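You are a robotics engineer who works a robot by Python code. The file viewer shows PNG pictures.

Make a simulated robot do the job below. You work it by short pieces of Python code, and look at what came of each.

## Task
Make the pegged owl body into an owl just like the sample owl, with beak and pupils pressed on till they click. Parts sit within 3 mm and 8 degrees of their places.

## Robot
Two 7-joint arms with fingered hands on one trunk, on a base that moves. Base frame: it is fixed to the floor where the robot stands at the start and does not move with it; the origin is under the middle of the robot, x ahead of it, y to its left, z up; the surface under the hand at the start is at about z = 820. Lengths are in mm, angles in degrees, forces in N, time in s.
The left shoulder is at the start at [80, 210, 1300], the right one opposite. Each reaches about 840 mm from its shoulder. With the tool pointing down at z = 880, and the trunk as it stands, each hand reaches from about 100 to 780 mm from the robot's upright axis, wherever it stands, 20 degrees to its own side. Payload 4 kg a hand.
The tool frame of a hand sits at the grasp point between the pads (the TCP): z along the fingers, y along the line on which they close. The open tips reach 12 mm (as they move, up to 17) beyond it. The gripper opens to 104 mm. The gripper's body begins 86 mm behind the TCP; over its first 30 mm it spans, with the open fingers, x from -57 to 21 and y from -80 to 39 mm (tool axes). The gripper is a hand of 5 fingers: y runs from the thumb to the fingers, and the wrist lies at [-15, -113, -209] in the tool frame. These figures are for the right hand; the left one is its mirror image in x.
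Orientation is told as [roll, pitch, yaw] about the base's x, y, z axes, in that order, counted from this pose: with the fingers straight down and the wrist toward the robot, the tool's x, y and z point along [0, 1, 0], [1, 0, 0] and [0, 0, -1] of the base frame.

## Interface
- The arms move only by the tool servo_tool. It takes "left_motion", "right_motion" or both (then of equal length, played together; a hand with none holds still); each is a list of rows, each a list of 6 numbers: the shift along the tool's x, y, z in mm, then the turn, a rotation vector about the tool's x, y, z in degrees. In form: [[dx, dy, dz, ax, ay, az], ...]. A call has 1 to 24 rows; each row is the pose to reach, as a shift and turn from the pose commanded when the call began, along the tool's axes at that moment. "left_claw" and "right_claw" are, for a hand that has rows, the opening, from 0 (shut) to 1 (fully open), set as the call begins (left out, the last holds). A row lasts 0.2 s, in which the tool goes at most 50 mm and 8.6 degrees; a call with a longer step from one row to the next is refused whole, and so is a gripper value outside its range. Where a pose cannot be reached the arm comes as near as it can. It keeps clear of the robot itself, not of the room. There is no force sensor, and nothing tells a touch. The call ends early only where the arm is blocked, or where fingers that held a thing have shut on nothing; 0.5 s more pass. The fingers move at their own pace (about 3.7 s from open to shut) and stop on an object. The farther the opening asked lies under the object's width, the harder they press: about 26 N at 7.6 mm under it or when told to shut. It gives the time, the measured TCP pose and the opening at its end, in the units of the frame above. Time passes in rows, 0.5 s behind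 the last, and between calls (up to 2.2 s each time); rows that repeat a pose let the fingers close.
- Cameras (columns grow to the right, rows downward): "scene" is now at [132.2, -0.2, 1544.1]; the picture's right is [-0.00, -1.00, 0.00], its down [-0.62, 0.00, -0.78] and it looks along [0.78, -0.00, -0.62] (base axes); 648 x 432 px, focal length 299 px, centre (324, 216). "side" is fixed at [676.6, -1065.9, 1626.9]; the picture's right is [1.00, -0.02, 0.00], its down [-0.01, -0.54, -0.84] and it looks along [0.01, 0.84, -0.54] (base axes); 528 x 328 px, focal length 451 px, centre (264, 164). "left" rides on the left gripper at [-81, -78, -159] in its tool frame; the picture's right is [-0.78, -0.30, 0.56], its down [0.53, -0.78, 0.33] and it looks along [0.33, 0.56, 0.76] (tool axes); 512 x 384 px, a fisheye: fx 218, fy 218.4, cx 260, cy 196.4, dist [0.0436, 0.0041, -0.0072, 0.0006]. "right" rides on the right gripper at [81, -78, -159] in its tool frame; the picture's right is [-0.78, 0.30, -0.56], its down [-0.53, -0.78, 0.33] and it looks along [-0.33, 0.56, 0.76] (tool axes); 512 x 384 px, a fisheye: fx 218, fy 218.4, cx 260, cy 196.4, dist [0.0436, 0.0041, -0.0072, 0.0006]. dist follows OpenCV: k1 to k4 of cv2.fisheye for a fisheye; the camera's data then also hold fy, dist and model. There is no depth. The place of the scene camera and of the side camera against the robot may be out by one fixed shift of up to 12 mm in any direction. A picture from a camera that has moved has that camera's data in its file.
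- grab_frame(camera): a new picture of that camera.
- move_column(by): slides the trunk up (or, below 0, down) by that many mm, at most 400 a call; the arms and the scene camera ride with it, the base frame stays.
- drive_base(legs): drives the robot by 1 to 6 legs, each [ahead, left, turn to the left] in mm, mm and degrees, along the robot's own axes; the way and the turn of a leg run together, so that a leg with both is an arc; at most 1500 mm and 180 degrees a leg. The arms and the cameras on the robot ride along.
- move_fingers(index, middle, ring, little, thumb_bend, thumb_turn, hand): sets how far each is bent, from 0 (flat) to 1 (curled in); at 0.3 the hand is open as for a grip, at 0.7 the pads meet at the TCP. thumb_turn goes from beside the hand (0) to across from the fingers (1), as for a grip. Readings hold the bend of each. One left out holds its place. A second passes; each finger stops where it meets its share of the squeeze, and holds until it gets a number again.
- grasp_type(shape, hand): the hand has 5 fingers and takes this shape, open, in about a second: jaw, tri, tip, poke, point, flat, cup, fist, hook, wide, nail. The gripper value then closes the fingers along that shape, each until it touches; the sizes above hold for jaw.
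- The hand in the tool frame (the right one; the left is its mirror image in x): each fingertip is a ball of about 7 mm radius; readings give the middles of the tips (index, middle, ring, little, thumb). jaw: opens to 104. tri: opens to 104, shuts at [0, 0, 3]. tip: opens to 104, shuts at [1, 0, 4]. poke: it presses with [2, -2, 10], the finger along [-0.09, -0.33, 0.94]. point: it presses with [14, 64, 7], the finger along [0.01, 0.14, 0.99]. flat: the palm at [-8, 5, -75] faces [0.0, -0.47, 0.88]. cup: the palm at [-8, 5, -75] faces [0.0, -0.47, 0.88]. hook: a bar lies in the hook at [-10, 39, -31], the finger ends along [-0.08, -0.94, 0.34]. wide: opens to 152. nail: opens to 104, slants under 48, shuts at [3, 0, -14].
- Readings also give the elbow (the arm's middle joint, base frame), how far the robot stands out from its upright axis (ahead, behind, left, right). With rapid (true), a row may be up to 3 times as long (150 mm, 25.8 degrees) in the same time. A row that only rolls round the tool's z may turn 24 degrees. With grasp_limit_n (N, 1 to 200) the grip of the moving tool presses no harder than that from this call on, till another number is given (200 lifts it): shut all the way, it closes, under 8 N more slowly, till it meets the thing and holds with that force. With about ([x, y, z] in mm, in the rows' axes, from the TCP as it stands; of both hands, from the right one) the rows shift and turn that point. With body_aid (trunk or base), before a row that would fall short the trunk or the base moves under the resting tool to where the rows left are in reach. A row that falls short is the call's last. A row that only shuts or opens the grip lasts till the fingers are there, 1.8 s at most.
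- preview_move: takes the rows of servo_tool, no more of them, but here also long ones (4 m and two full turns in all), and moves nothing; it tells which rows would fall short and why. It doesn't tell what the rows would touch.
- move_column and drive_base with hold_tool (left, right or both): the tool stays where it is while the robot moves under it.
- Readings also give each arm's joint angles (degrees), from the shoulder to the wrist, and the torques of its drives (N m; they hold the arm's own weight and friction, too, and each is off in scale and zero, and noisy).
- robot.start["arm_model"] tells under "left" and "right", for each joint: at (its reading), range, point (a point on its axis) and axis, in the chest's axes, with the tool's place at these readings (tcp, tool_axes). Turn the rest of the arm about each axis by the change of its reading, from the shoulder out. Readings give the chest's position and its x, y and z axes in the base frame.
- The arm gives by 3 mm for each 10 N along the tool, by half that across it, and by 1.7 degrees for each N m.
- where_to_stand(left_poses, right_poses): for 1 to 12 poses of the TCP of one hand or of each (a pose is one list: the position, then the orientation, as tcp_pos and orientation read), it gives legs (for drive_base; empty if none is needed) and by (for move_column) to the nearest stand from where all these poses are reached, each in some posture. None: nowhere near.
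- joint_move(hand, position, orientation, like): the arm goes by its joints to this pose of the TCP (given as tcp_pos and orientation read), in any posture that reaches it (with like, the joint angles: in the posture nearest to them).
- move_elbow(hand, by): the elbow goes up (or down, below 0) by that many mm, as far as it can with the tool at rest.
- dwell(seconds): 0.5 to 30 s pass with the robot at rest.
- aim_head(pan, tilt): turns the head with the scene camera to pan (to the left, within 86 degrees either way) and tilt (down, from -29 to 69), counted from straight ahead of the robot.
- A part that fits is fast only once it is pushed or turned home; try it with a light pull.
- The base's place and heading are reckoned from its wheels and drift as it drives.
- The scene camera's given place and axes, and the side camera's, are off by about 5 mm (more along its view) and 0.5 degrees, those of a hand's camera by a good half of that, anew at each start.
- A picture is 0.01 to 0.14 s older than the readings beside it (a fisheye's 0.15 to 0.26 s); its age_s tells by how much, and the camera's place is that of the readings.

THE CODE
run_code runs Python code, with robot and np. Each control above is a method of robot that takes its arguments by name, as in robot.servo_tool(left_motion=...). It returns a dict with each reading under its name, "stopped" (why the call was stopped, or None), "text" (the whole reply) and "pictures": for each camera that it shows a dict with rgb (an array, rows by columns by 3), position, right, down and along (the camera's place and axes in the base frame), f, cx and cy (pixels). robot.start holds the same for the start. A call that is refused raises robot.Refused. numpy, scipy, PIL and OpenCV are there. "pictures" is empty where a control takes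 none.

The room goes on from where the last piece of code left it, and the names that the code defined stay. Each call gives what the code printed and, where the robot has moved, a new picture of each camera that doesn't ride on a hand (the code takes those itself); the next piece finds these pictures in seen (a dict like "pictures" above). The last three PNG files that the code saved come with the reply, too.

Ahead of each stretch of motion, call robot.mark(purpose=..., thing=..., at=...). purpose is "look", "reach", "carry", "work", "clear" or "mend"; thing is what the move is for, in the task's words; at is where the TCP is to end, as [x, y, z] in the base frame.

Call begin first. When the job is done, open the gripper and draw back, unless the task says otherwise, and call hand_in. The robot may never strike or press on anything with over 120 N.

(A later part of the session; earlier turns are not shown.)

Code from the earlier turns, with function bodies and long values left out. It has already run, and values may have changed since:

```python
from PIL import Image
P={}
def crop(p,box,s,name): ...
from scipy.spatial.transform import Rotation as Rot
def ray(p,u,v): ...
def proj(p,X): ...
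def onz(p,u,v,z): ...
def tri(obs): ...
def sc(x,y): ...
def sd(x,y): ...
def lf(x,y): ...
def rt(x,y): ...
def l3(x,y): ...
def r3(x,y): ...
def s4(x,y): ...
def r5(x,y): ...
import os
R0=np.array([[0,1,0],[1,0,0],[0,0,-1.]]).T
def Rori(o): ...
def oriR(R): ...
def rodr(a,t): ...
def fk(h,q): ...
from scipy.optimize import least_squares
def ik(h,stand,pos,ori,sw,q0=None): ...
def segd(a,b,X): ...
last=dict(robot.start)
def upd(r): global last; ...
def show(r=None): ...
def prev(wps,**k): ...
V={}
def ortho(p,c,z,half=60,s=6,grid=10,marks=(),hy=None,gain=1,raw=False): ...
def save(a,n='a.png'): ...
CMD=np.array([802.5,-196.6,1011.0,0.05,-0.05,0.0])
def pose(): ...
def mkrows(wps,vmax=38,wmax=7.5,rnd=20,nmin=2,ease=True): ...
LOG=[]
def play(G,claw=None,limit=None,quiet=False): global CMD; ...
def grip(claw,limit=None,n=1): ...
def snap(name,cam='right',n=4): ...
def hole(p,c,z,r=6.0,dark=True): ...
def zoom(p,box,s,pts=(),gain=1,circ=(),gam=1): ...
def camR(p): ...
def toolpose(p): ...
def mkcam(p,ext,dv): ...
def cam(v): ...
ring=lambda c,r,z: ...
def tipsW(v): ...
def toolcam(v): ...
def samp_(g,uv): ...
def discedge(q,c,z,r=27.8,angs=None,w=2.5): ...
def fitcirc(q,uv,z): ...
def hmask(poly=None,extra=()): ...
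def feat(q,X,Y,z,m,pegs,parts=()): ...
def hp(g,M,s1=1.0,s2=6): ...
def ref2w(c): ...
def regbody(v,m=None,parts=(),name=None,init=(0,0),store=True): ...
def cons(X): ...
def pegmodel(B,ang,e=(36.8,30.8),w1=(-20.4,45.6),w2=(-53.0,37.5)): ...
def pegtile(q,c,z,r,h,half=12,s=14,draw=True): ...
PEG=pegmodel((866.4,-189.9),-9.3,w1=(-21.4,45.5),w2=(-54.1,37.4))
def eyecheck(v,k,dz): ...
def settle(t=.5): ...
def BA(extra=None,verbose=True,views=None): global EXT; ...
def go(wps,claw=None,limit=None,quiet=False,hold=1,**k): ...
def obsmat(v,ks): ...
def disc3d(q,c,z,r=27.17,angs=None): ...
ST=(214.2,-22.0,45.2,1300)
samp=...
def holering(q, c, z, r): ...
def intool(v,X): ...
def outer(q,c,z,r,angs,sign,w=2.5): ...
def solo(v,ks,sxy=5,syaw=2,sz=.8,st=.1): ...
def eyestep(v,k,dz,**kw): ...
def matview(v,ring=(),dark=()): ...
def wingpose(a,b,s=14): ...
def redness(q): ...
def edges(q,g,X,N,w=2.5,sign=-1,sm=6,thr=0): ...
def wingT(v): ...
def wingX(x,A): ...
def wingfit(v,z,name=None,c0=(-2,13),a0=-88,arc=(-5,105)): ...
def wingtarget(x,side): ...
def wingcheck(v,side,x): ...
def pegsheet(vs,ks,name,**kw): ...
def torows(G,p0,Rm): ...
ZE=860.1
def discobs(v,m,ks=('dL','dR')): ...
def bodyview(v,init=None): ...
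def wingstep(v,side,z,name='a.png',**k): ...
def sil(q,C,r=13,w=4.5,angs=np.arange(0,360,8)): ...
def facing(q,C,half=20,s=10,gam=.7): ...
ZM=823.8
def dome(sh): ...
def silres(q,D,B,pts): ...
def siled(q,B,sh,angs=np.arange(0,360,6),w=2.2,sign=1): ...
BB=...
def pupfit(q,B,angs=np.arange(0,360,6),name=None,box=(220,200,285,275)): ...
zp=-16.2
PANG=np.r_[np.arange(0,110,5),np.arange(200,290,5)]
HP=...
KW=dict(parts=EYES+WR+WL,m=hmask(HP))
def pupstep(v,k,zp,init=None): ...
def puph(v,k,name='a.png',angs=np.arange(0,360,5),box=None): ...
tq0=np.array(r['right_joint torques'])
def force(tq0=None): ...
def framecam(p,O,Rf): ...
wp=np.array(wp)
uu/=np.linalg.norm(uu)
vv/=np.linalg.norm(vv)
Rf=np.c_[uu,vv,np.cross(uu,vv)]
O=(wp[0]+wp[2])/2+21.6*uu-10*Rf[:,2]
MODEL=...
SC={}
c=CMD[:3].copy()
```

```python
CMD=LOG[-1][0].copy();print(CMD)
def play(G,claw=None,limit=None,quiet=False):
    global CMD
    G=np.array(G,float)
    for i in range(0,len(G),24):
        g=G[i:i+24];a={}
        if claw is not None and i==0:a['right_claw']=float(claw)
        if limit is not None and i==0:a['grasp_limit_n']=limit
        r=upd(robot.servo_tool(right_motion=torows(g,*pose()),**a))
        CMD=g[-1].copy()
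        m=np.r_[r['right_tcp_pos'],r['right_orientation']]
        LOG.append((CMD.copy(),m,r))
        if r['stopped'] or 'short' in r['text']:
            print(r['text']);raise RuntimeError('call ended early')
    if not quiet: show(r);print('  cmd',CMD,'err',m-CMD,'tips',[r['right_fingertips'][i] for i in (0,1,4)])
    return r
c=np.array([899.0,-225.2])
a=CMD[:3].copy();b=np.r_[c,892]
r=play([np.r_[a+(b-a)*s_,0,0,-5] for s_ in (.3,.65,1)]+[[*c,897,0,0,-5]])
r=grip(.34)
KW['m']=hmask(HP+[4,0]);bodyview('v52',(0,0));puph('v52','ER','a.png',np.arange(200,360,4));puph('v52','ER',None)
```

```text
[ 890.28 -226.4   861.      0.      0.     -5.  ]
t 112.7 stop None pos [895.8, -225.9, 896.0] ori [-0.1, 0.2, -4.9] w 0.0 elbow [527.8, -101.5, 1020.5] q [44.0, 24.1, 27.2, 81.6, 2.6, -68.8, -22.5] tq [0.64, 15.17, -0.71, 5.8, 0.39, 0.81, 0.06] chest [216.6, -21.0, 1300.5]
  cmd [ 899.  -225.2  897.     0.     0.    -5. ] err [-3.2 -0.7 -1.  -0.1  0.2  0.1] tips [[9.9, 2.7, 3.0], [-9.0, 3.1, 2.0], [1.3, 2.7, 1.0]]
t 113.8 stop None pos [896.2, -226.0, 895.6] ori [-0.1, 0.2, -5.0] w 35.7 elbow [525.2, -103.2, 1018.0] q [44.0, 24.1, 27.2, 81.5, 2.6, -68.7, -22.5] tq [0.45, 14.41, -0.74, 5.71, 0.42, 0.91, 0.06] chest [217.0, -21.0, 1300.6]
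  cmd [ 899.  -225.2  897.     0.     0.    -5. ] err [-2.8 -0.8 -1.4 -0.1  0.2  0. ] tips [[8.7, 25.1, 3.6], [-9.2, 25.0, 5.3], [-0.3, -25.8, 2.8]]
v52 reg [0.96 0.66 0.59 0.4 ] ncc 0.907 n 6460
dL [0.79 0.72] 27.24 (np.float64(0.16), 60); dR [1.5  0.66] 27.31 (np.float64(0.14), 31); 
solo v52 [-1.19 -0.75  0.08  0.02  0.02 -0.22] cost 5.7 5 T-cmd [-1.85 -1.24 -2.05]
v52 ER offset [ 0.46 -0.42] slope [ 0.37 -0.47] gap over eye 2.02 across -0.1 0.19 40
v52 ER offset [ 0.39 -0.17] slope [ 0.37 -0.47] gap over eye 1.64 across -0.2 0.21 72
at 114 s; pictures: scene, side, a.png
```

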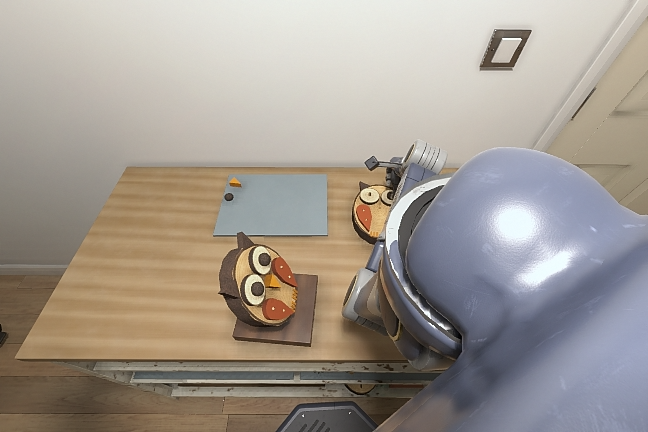

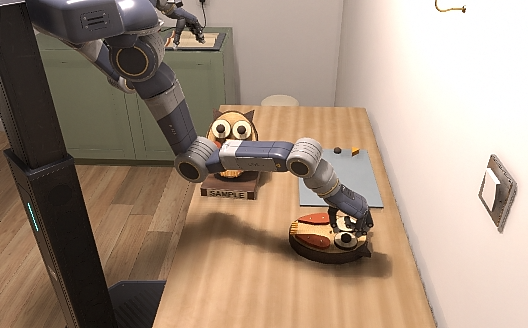

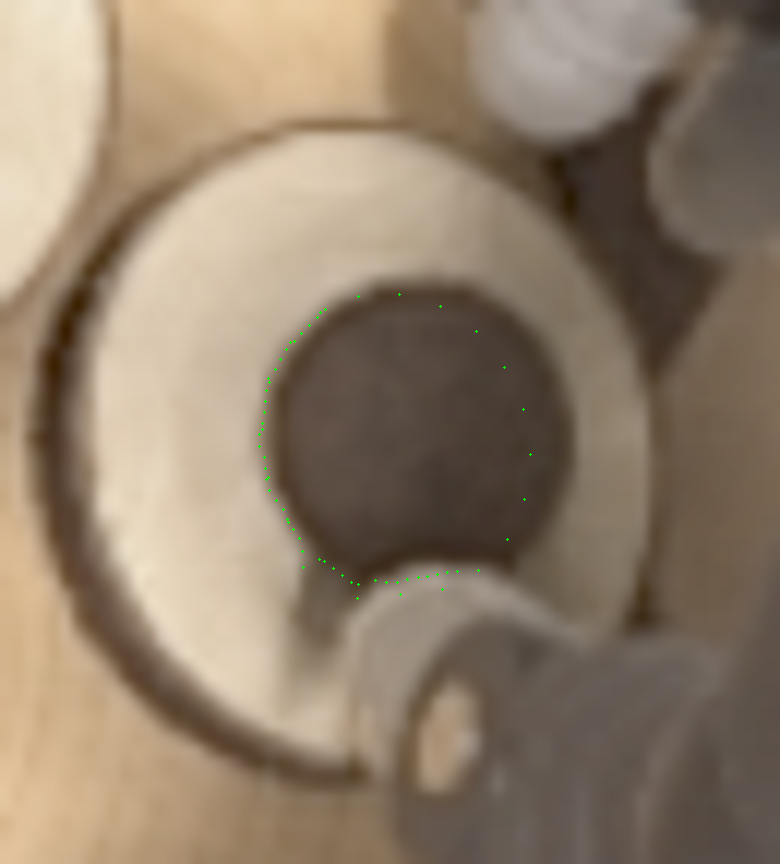

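```python
c=np.array([899.2,-225.0])
r=play([[*c,z,0,0,-5] for z in (890,882,878.5,877.5)],quiet=True)
r=play([[*c,877.5,0,0,-5]]*6,claw=0,limit=4);tq0=np.array(r['right_joint torques'])
KW['m']=hmask(HP);bodyview('v53',(0,0));puph('v53','ER',None,PANG)
r=play([[*c,z,0,0,-5] for z in (879,881,882.5,883,883)]);print(force(tq0))
bodyview('v54',(0,0));puph('v54','ER',None,PANG)
for v in ('v53','v54'): print(pupfit(toolcam(v),[-1.5,0,zp],PANG))
save(np.hstack([zoom(cam(v),(150,170,290,290),5,gam=.6) for v in ('v53','v54')]),'a.png')
s=snap('sd54','side',n=8);save(np.hstack([zoom(V[k],(300,205,380,275),9) for k in ('sd46','sd54')]),'b.png')
```

```text
t 118.3 stop None pos [897.0, -223.4, 877.9] ori [-0.1, 0.2, -5.0] w 20.6 elbow [521.0, -101.7, 1014.3] q [43.6, 23.0, 27.2, 79.5, 3.0, -65.5, -22.4] tq [0.49, 13.32, -0.51, 6.17, 0.12, 0.53, 0.06] chest [218.0, -20.3, 1299.2]
  cmd [ 899.2 -225.   877.5    0.     0.    -5. ] err [-2.2  1.6  0.4 -0.1  0.2  0. ] tips [[8.8, 12.3, 4.2], [-8.6, 16.8, 3.9], [0.2, -18.7, 1.7]]
v53 reg [-0.66 -0.56  0.9   0.26] ncc 0.942 n 5896
dL [-0.68 -0.37] 27.31 (np.float64(0.11), 60); 
solo v53 [ 0.56  0.43 -0.18  0.02 -0.01 -0.17] cost 0.9 4 T-cmd [-1.55  1.1  -0.15]
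v53 ER offset [ 0.33 -0.29] slope [ 0.4  -0.53] gap over eye 1.65 across -0.09 0.17 40
t 119.6 stop None pos [896.4, -224.4, 884.4] ori [-0.1, 0.2, -5.0] w 14.7 elbow [518.8, -103.9, 1019.4] q [43.7, 23.2, 27.2, 80.3, 3.0, -66.6, -22.4] tq [0.59, 12.94, -0.52, 5.43, 0.1, 0.37, 0.04] chest [217.6, -20.3, 1299.2]
  cmd [ 899.2 -225.   883.     0.     0.    -5. ] err [-2.8  0.6  1.4 -0.1  0.2  0. ] tips [[8.6, 10.0, 4.0], [-8.3, 14.7, 3.8], [1.1, -16.3, 3.2]]
[ 0.22  0.11 -1.69]
v54 reg [0.72 0.1  0.81 0.09] ncc 0.944 n 6053
dL [0.72 0.2 ] 27.24 (np.float64(0.11), 60); 
solo v54 [-0.77 -0.14 -0.04  0.01 -0.01 -0.07] cost 1.3 4 T-cmd [-2.16  0.43  0.38]
v54 ER offset [-0.35 -0.14] slope [ 0.39 -0.51] gap over eye 0.83 across 0.37 0.39 40
(array([ -0.98,  -1.9 , -16.2 ]), np.float64(0.15), 40)
(array([ -2.49,   1.19, -16.2 ]), np.float64(0.89), 40)
at 120 s; pictures: scene, side, a.png, b.png
```

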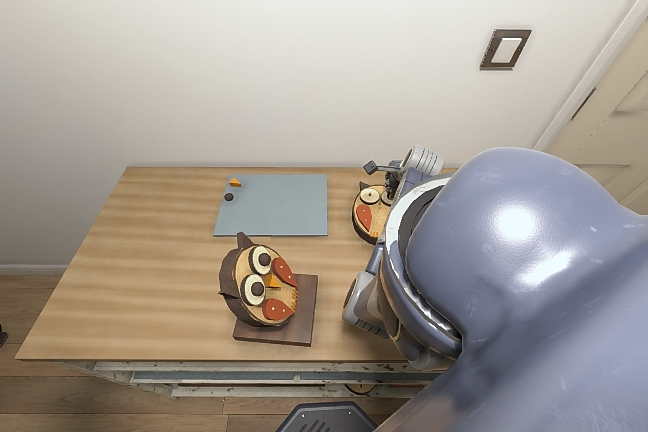

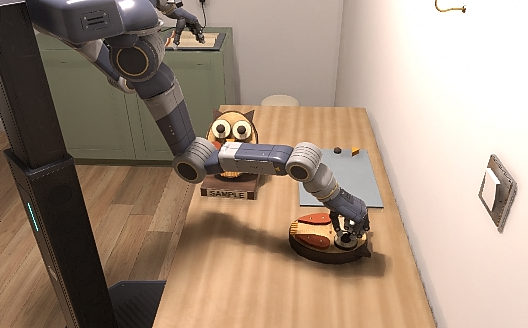

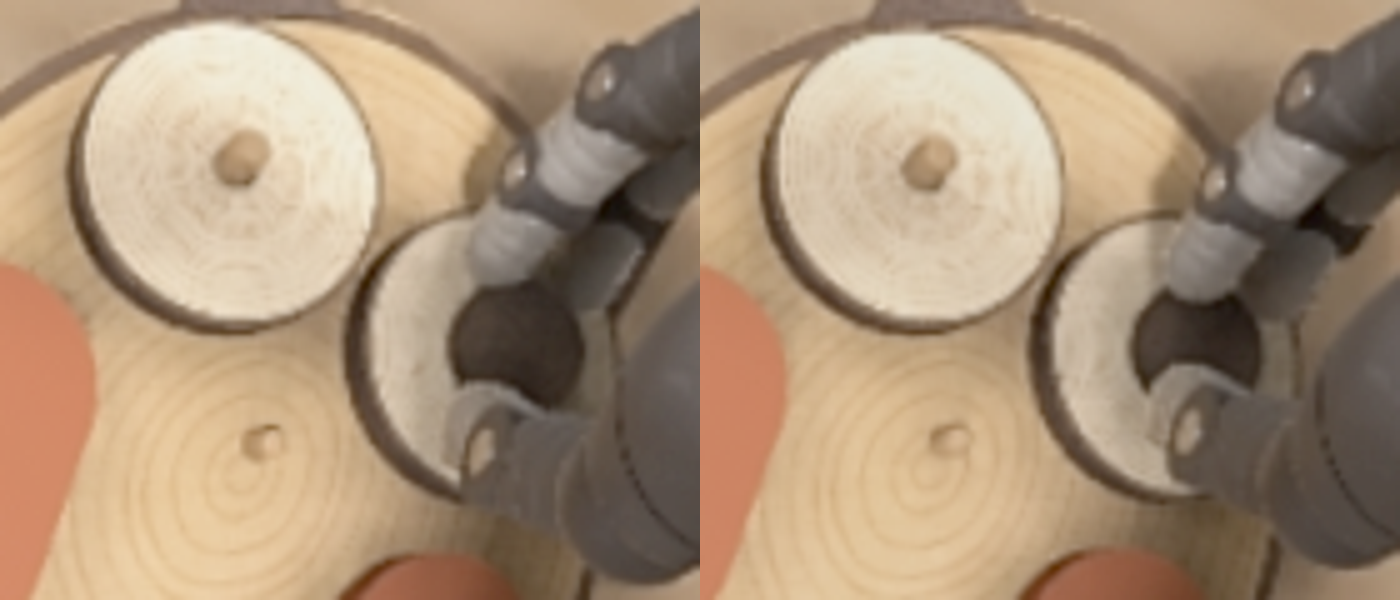

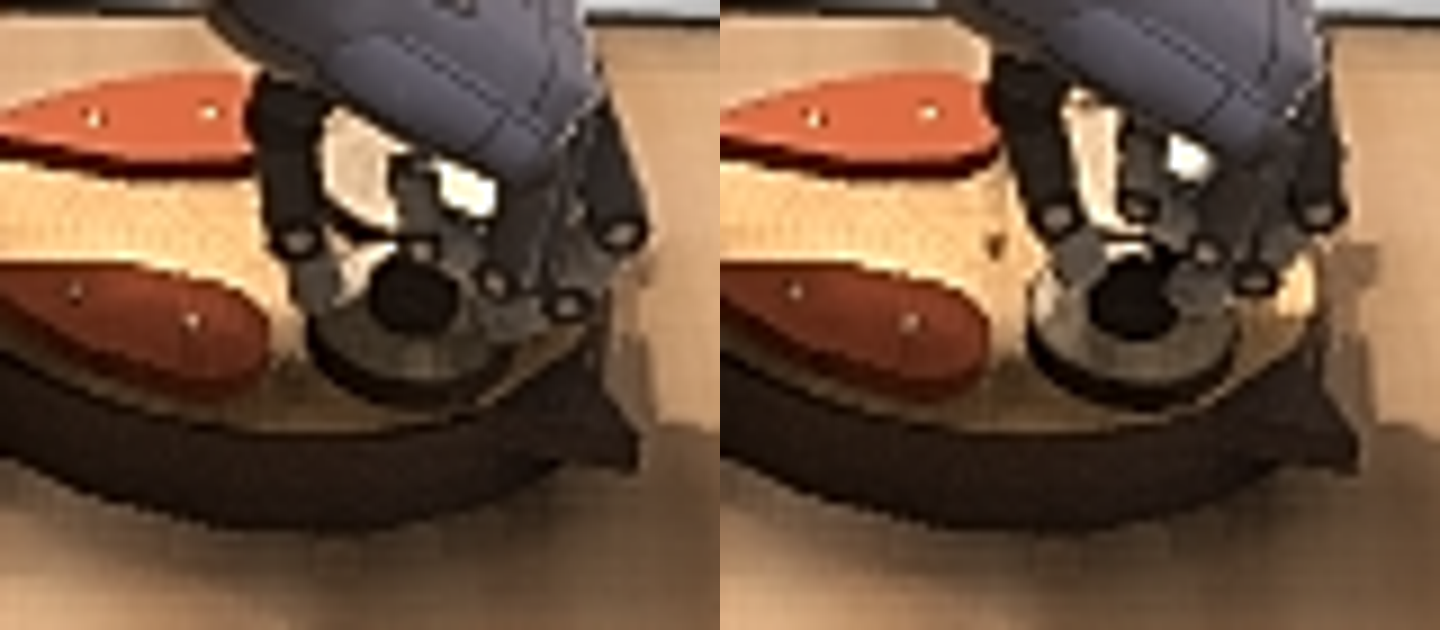

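```python
c=np.array([899.4,-226.0])
r=play([[*c,z,0,0,-5] for z in (883,881,878.5,877)],claw=.29,quiet=True)
r=play([[*c,876.8,0,0,-5]]*7,claw=0,limit=9);tq0=np.array(r['right_joint torques'])
bodyview('v55',(0,0));puph('v55','ER',None,PANG)
r=play([[*c,z,0,0,-5] for z in (878,880,881.5,882,882)]);print(force(tq0))
bodyview('v56',(0,0));puph('v56','ER',None,PANG)
for v in ('v55','v56'): print(pupfit(toolcam(v),[-1.5,0,zp],PANG))
save(np.hstack([zoom(cam(v),(100,140,290,370),4,gam=.6) for v in ('v55','v56')]),'a.png')
s=snap('sd56','side',n=8);save(np.hstack([zoom(V[k],(280,205,380,275),8) for k in ('sd54','sd56')]),'b.png')
```

```text
t 123.6 stop None pos [896.8, -226.9, 876.2] ori [-0.1, 0.2, -4.9] w 19.8 elbow [522.2, -105.6, 1020.0] q [44.0, 22.9, 27.3, 79.3, 3.4, -65.4, -23.0] tq [1.44, 14.47, -0.19, 6.2, -0.12, 1.08, 0.03] chest [216.4, -19.5, 1299.6]
  cmd [ 899.4 -226.   876.8    0.     0.    -5. ] err [-2.6 -0.9 -0.6 -0.1  0.2  0.1] tips [[8.9, 14.6, 3.5], [-9.2, 16.1, 4.4], [-0.1, -18.9, 2.5]]
v55 reg [-0.07 -1.24  1.26 -0.36] ncc 0.944 n 5982
dL [ 0.2  -1.35] 27.44 (np.float64(0.11), 60); 
solo v55 [ 0.38  1.21 -0.86  0.01 -0.    0.18] cost 1.1 4 T-cmd [-2.65  0.09 -0.51]
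v55 ER offset [ 0.29 -0.41] slope [ 0.42 -0.52] gap over eye 1.76 across 0.03 0.2 40
t 125.1 stop None pos [897.5, -227.7, 882.8] ori [-0.2, 0.2, -5.0] w 15.0 elbow [523.9, -100.1, 1020.8] q [44.1, 23.6, 27.2, 79.8, 2.9, -66.5, -22.8] tq [-0.21, 14.72, -1.08, 4.88, 0.66, 0.82, 0.14] chest [215.5, -20.8, 1300.0]
  cmd [ 899.4 -226.   882.     0.     0.    -5. ] err [-1.9 -1.7  0.8 -0.2  0.2  0. ] tips [[8.0, 11.7, 2.7], [-9.6, 12.6, 3.4], [-1.0, -14.6, 3.1]]
[ 2.    3.3  -2.49]
v56 reg [-0.2  -0.54  0.94 -0.78] ncc 0.941 n 6144
dL [-0.02 -0.98] 27.29 (np.float64(0.09), 60); dR [-0.27 -0.92] 27.16 (np.float64(0.14), 24); 
solo v56 [ 0.59  0.78 -0.41  0.01  0.01  0.4 ] cost 2.9 5 T-cmd [-1.39 -0.22  1.23]
v56 ER offset [ 0.71 -0.15] slope [ 0.4 -0.5] gap over eye 1.89 across -0.46 0.28 40
(array([  0.18,  -0.49, -16.2 ]), np.float64(0.15), 40)
(array([ -2.94,   3.42, -16.2 ]), np.float64(0.76), 39)
at 125 s; pictures: scene, side, a.png, b.png
```

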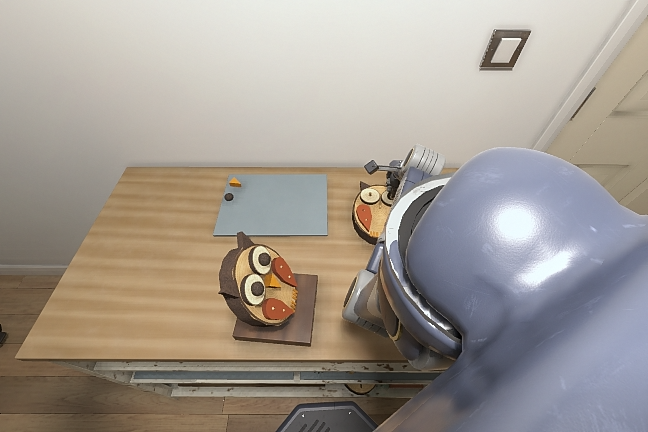

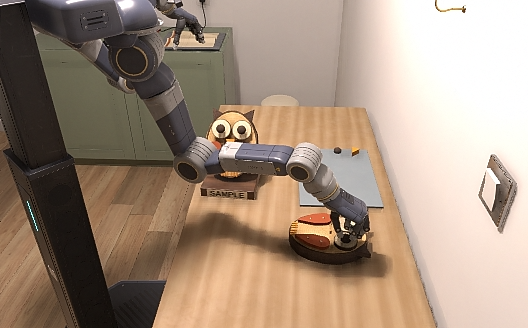

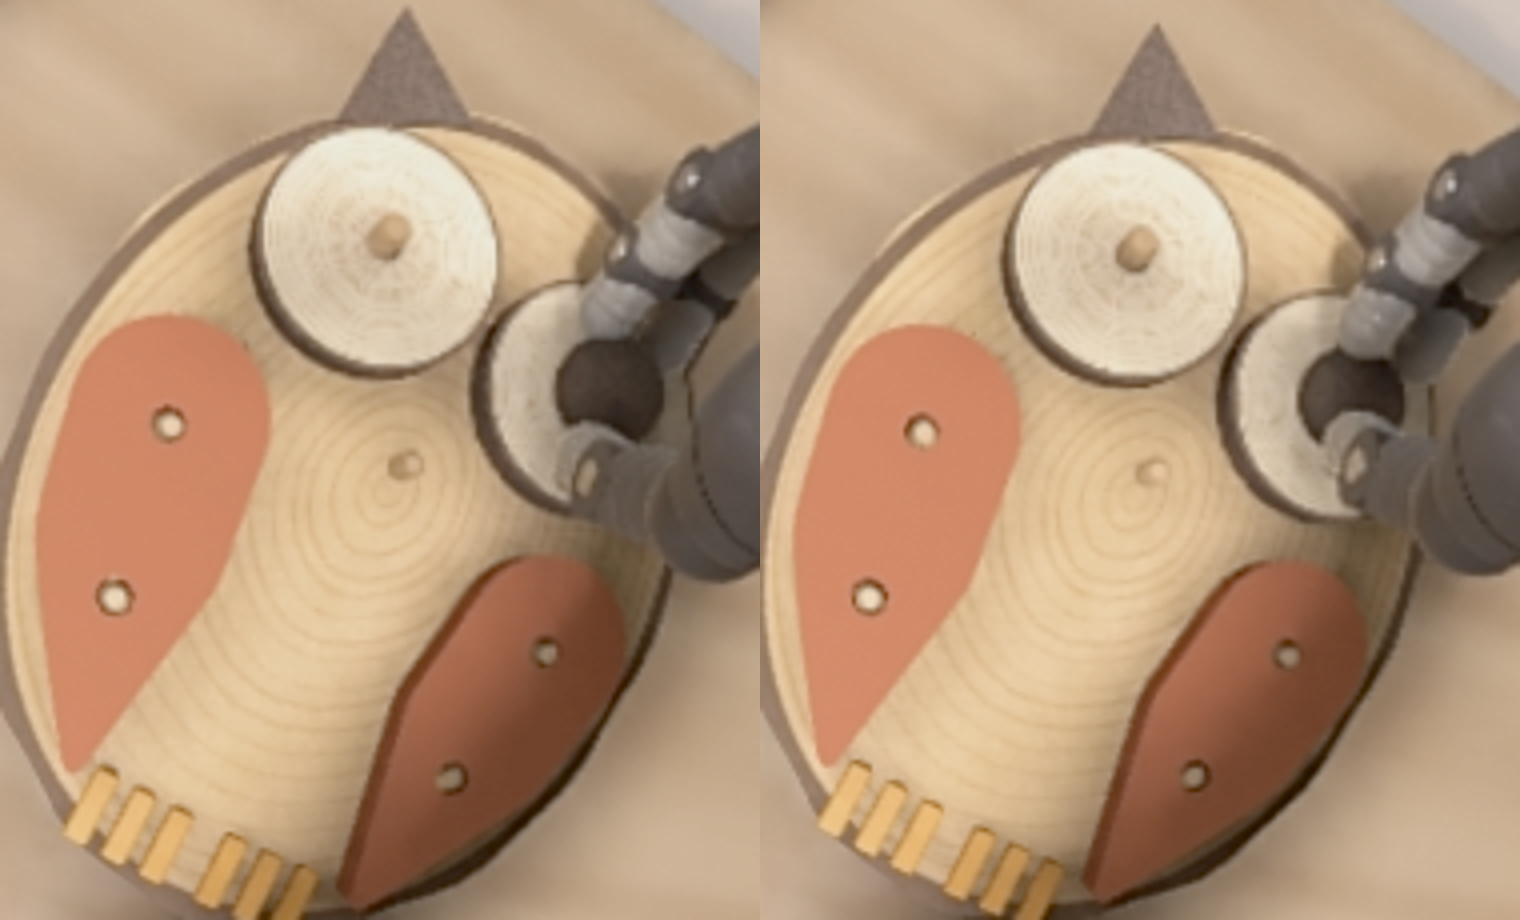

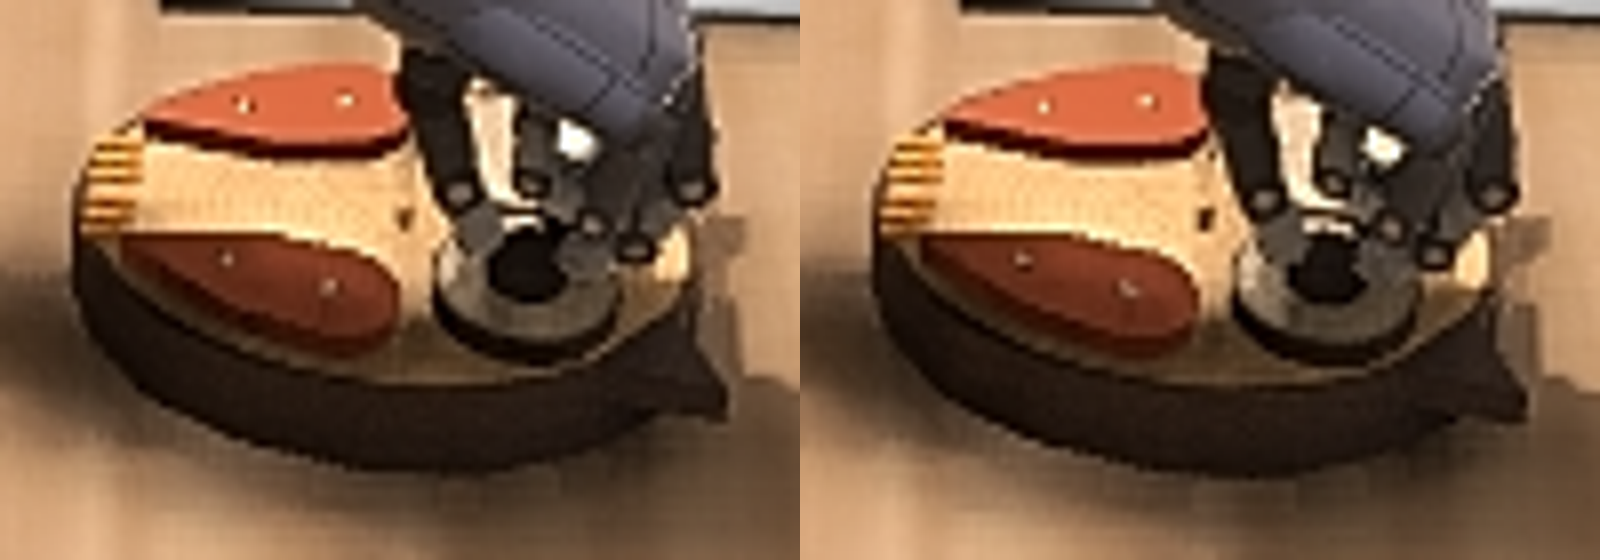

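```python
robot.mark(purpose='clear',thing='pupil',at=[899,-226,915])
r=play([[*CMD[:2],z,0,0,-5] for z in (882,884,892,905)],claw=.35,quiet=True)
t=BB['A'][:2]+[2.6,.3];y=42
samp[1]=[669,138,1041]
for z in (885,839):
  for sw in (-10,0): q_,d_,E,W=ik('right',ST,[*t,z],[0,0,y],sw);print(z,sw,q_.round(),round(d_),E.round(),round(segd(E,W,samp)))
w=[([905,-200,925],-3),([940,200,915],37),([*t,885],y),([*t,865],y)]
s_=prev(w+[([*t,839],y)]);print(s_)
if s_.startswith('every'):
    robot.mark(purpose='reach',thing='pupil',at=[*t,840])
    r=go(w,rnd=12)
    E=np.array(last['right_elbow']);W=CMD[:3]+Rori(CMD[3:])@[-15,-113,-209];print('clear',segd(E,W,samp))
    snap('v57');q=cam('v57');print(q['T'],pupfit(q,BB['A']))
    s=snap('sd','side');s2=snap('sc','scene');save(np.hstack([zoom(s,(180,70,380,220),4),zoom(s2,(190,150,390,300),4)]),'b.png');crop(q,(0,0,512,384),2,'c.png')
```

```text
885 -10 [ 10.  55.  11.  28.   1. -47. -17.] 573 [ 610.   24. 1112.] 97
885 0 [ 13.  55.   0.  28.   8. -47. -14.] 573 [ 618.   10. 1111.] 104
839 -10 [ 12.  57.  11.  15.   2. -36. -19.] 591 [ 621.   23. 1123.] 93
839 0 [ 13.  57.   0.  15.  10. -36. -17.] 591 [ 626.   15. 1122.] 98
every row is in reach
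right fingertips at the last pose, as now bent (base frame): [[959.0, 278.0, 836.0], [971.0, 265.0, 836.0], [958.0, 232.0, 895.0], [963.0, 222.0, 901.0], [926.0, 237.0, 836.0]]
t 130.7 stop None pos [942.6, 254.5, 862.3] ori [0.1, 0.1, 42.1] w 38.1 elbow [607.1, 15.9, 1106.1] q [11.6, 53.1, 7.1, 27.4, 4.5, -44.3, -16.8] tq [0.47, 22.61, 0.19, 6.31, 0.28, 0.98, 0.06] chest [216.5, -18.2, 1299.5]
  cmd [947.93 255.28 865.     0.     0.    42.  ] err [-5.33 -0.78 -2.7   0.1   0.1   0.1 ] tips [[9.4, 25.7, 4.1], [-9.6, 25.1, 2.8], [-0.3, -26.8, 3.2]]
clear 91.98183552471963
[944.16 254.28 861.47] (array([944.45, 255.32, 823.8 ]), np.float64(0.31), 60)
at 131 s; pictures: scene, side, b.png, c.png
```

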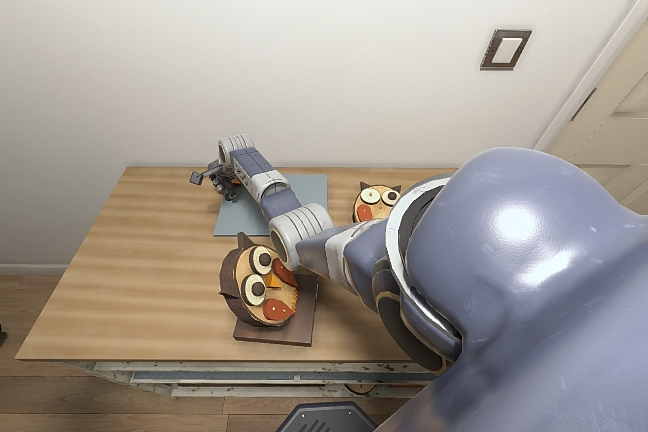

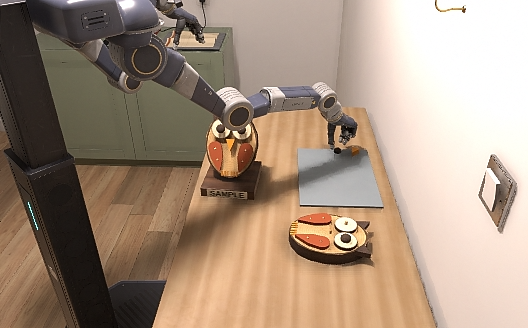

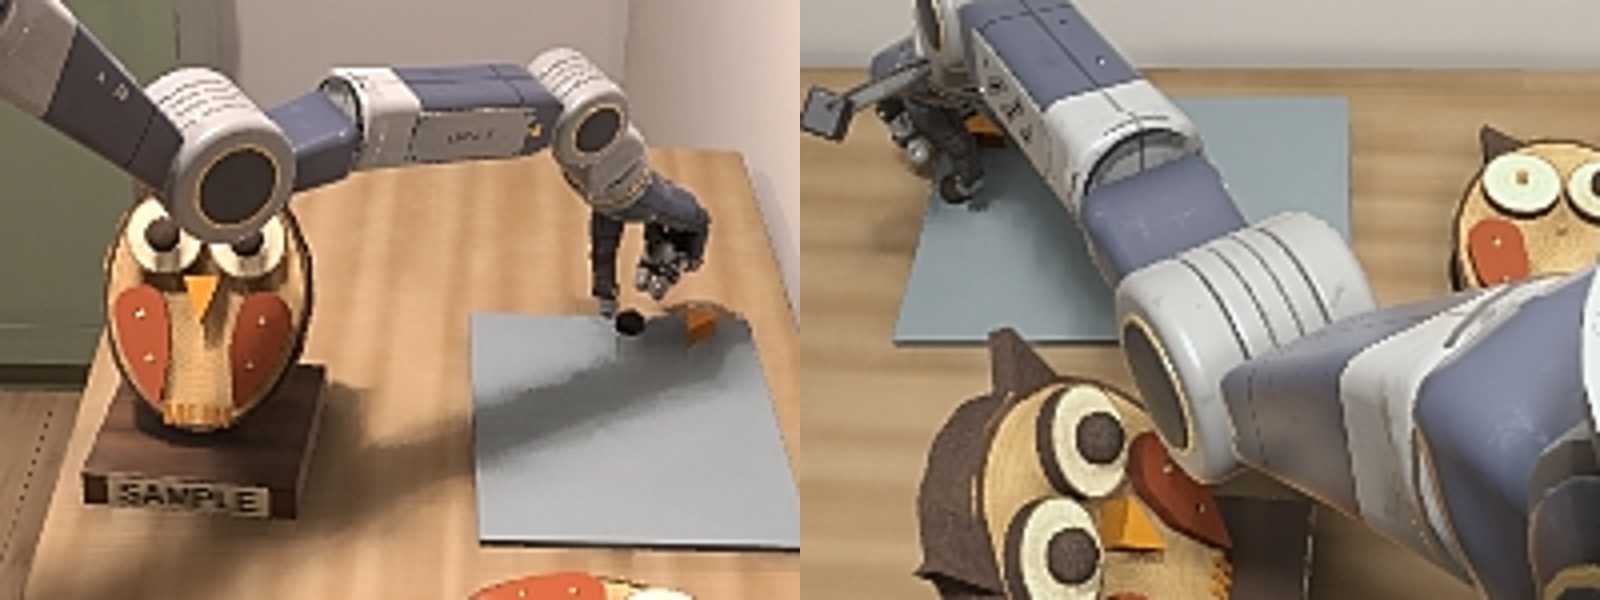

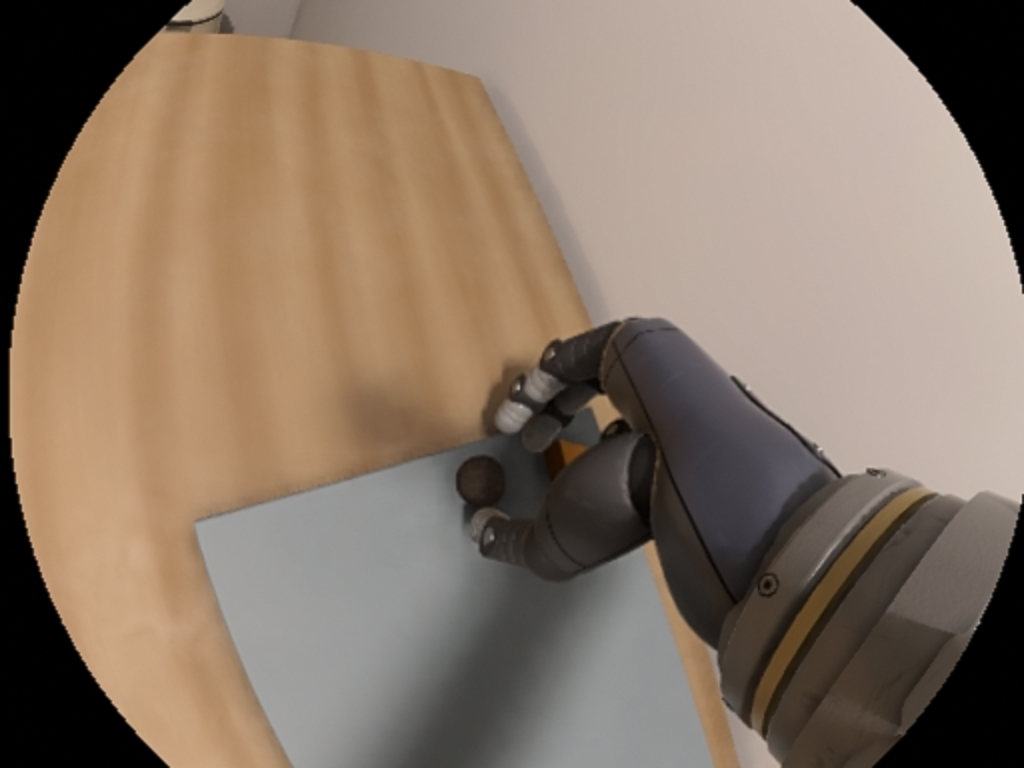

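```python
t=np.array([947.6,255.9])
r=play([[*t,z,0,0,y] for z in (858,850,844,841.5,840.6,840.6)])
snap('v58');q=cam('v58');b=pupfit(q,BB['A'])[0];print(q['T'],b,intool('v58',b))
save(zoom(q,(205,190,295,285),10,gam=.6),'a.png')
```

```text
t 132.0 stop None pos [946.6, 256.8, 838.2] ori [0.2, 0.0, 42.1] w 38.1 elbow [616.2, 19.5, 1114.2] q [12.0, 55.6, 7.2, 18.6, 5.0, -38.0, -17.8] tq [0.35, 22.76, 0.05, 6.21, 0.23, 0.93, 0.07] chest [216.5, -18.1, 1299.5]
  cmd [947.6 255.9 840.6   0.    0.   42. ] err [-1.   0.9 -2.4  0.2  0.   0.1] tips [[9.4, 25.7, 4.1], [-9.6, 25.1, 2.8], [-0.3, -26.8, 3.2]]
[947.6  256.47 838.98] [945.86 254.14 823.8 ] [-0.61 -2.84 15.18]
at 132 s; pictures: scene, side, a.png
```

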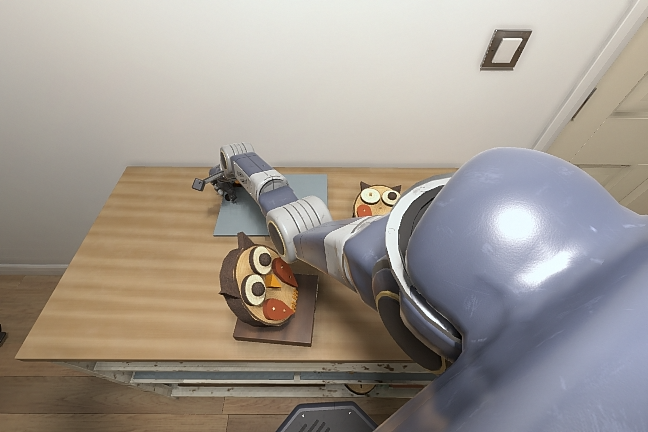

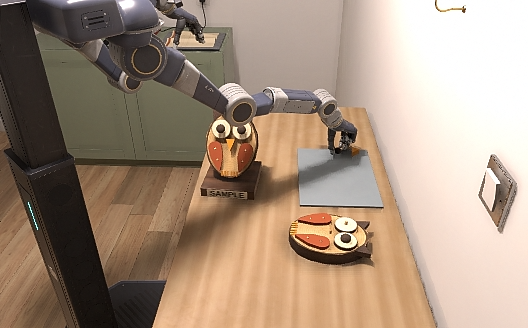

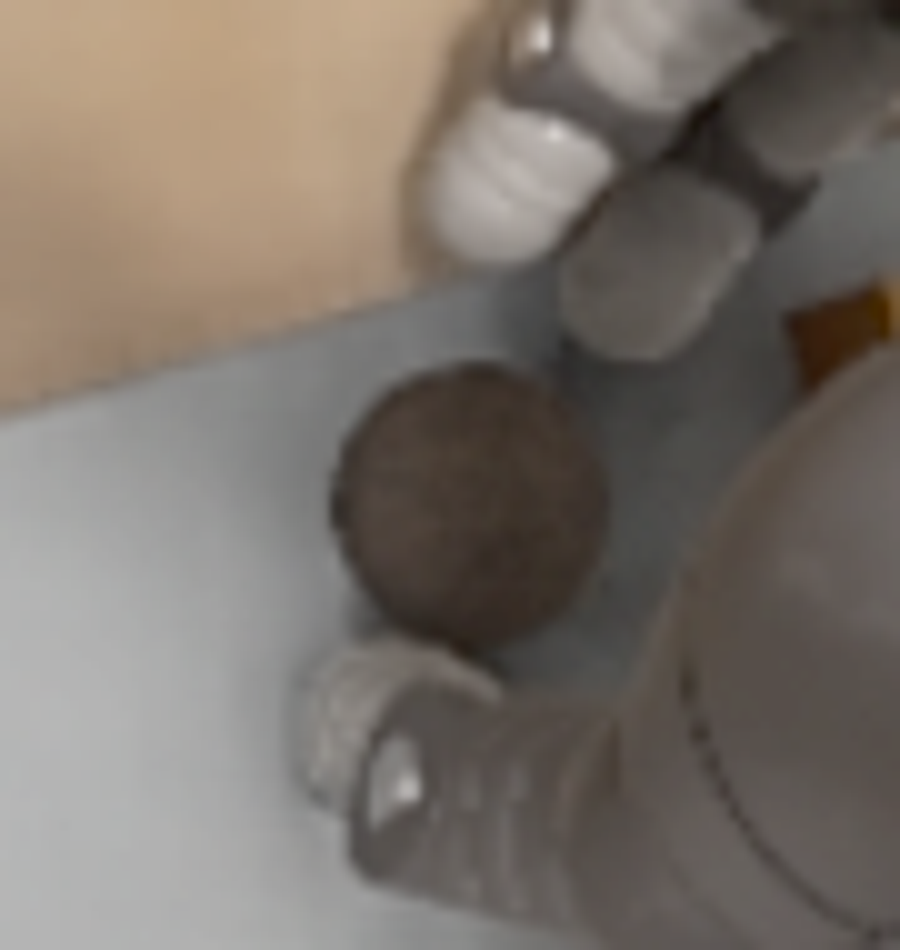

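```python
c=CMD[:3]+Rori(CMD[3:])@[-.5,-.9,0]
r=play([[*c,0,0,y]]*9,claw=0,limit=6)
snap('v59');q=cam('v59');zp2=ZM-np.mean([q['T'][2],q['tcp'][2]]);print(q['T'],zp2,pupfit(toolcam('v59'),[-1.5,0,zp2],PANG))
if 13<last['right_gripper_width']<22:
    robot.mark(purpose='carry',thing='pupil',at=[908,-164,877])
    r=play([np.r_[c+[0,0,h],0,0,y] for h in [.5,3,8,15,23,28,30]])
    snap('v60');print(pupfit(toolcam('v60'),[-1.5,0,zp2],PANG,'b.png'))
    save(np.hstack([zoom(cam(v),(220,200,285,275),8,gam=.6) for v in ('v42','v59','v60')]),'a.png')
```

```text
t 135.0 stop None pos [946.4, 254.1, 840.1] ori [0.2, 0.0, 42.1] w 18.6 elbow [613.8, 18.5, 1113.8] q [12.2, 55.4, 7.3, 18.9, 5.1, -38.2, -18.1] tq [1.22, 21.64, 0.14, 4.75, -0.12, 0.68, 0.0] chest [215.3, -19.0, 1300.1]
  cmd [947.27 254.93 840.6    0.     0.    42.  ] err [-0.87 -0.83 -0.5   0.2   0.    0.1 ] tips [[9.1, 14.5, 4.3], [-8.2, 16.9, 4.1], [-0.4, -18.2, 3.1]]
[945.85 254.62 839.96] -16.230017215847965 (array([  0.3 ,  -1.58, -16.23]), np.float64(0.22), 40)
t 136.8 stop None pos [946.0, 254.8, 869.9] ori [0.2, 0.0, 42.1] w 19.3 elbow [608.2, 15.4, 1106.0] q [11.7, 53.5, 7.0, 28.2, 4.5, -45.4, -16.6] tq [0.76, 23.73, 0.05, 5.78, 0.3, 0.94, 0.04] chest [215.8, -19.0, 1300.1]
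  cmd [947.27 254.93 870.6    0.     0.    42.  ] err [-1.27 -0.13 -0.7   0.2   0.    0.1 ] tips [[9.1, 14.5, 4.3], [-8.8, 16.7, 3.5], [-0.6, -19.5, 2.6]]
(array([  0.53,  -2.24, -16.23]), np.float64(0.28), 38)
at 137 s; pictures: scene, side, b.png, a.png
```

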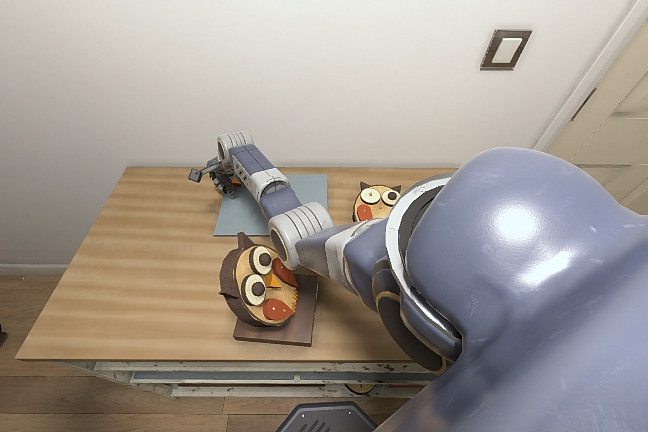

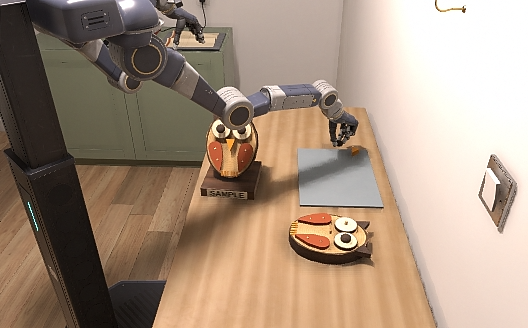

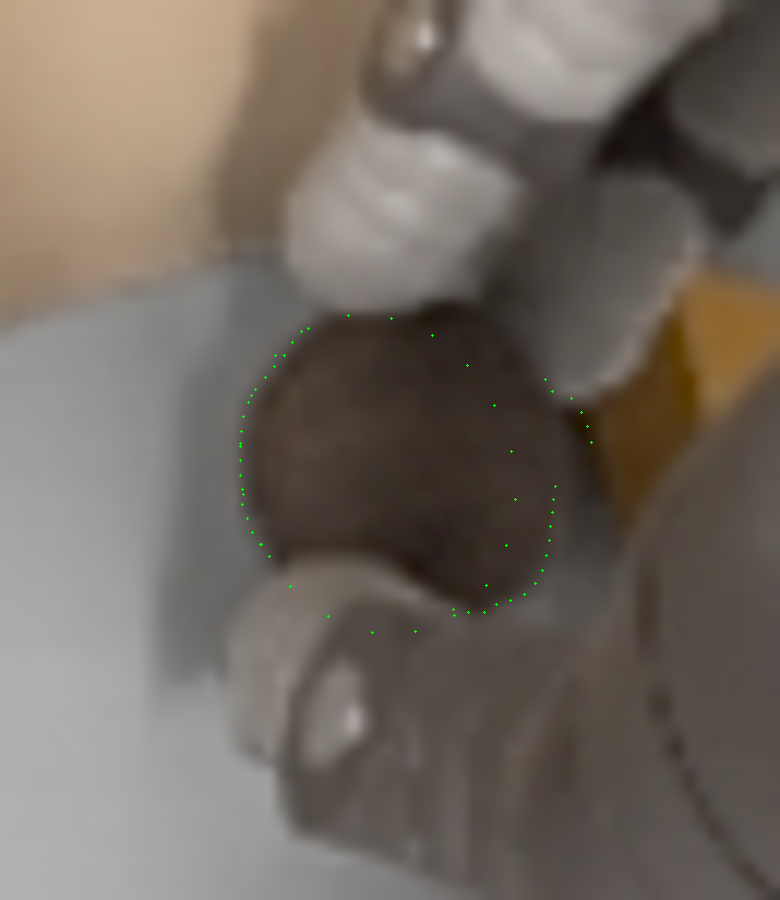

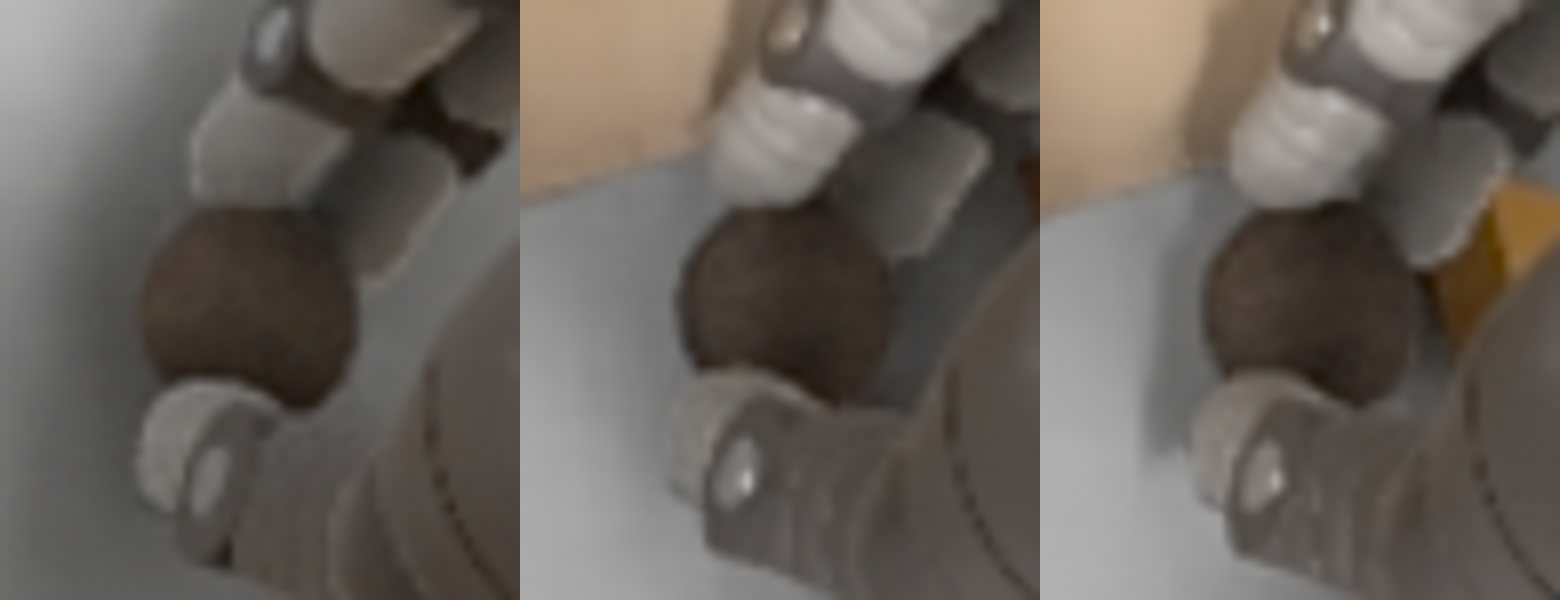

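```python
PEG['EL']=PEG['EL']+[.2,-.4]
save(np.hstack([pegtile(cam(v),ref2w(PEG['EL']),ZE,3.6,10,half=10) for v in ('v29','v31','v38','v43','v53')]),'b.png')
b=np.array([.4,-2.,zp2])
t=ref2w(PEG['EL'])[:2]-(Rori([0,0,-5])@R0.T@b)[:2]+[1.9,.15]
G=mkrows([([940,215,905],37),([*t,906],-5)],rnd=10,vmax=34)
G=np.vstack([G,[[*t,z,0,0,-5] for z in (900,894,890,888.7,888.5,888.5)]])
r=play(G)
KW['m']=hmask(HP+[1,0]);d=pupstep('v61','EL',zp2,(0,0));crop(V['v61'],(100,130,340,384),4,'c.png')
```

```text
t 141.6 stop None pos [905.2, -163.7, 887.7] ori [0.1, 0.1, -5.1] w 20.7 elbow [510.7, -92.3, 1015.7] q [36.8, 21.9, 23.2, 82.2, -2.0, -66.0, -10.8] tq [0.02, 15.04, -0.68, 5.71, 0.1, 0.94, 0.1] chest [217.1, -19.8, 1300.0]
  cmd [ 908.02 -162.38  888.5     0.      0.     -5.  ] err [-2.82 -1.32 -0.8   0.1   0.1  -0.1 ] tips [[7.8, 14.2, 3.5], [-8.8, 16.7, 3.5], [-0.6, -19.5, 2.6]]
v61 reg [-0.6  -0.39  0.87 -0.33] ncc 0.832 n 4623
dL [-0.47 -0.33] 27.01 (np.float64(0.12), 24); 
solo v61 [ 0.51  0.34 -0.18  0.04 -0.01  0.07] cost 1.4 4 T-cmd [-1.6  -0.44 -1.03]
in hand [  0.39  -2.65 -16.23] 0.18 40 base [ 906.56 -165.47  871.24] move [-0.21  0.92] [ 0.05  0.09 -5.02]
at 142 s; pictures: scene, side, b.png, a.png, c.png
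```

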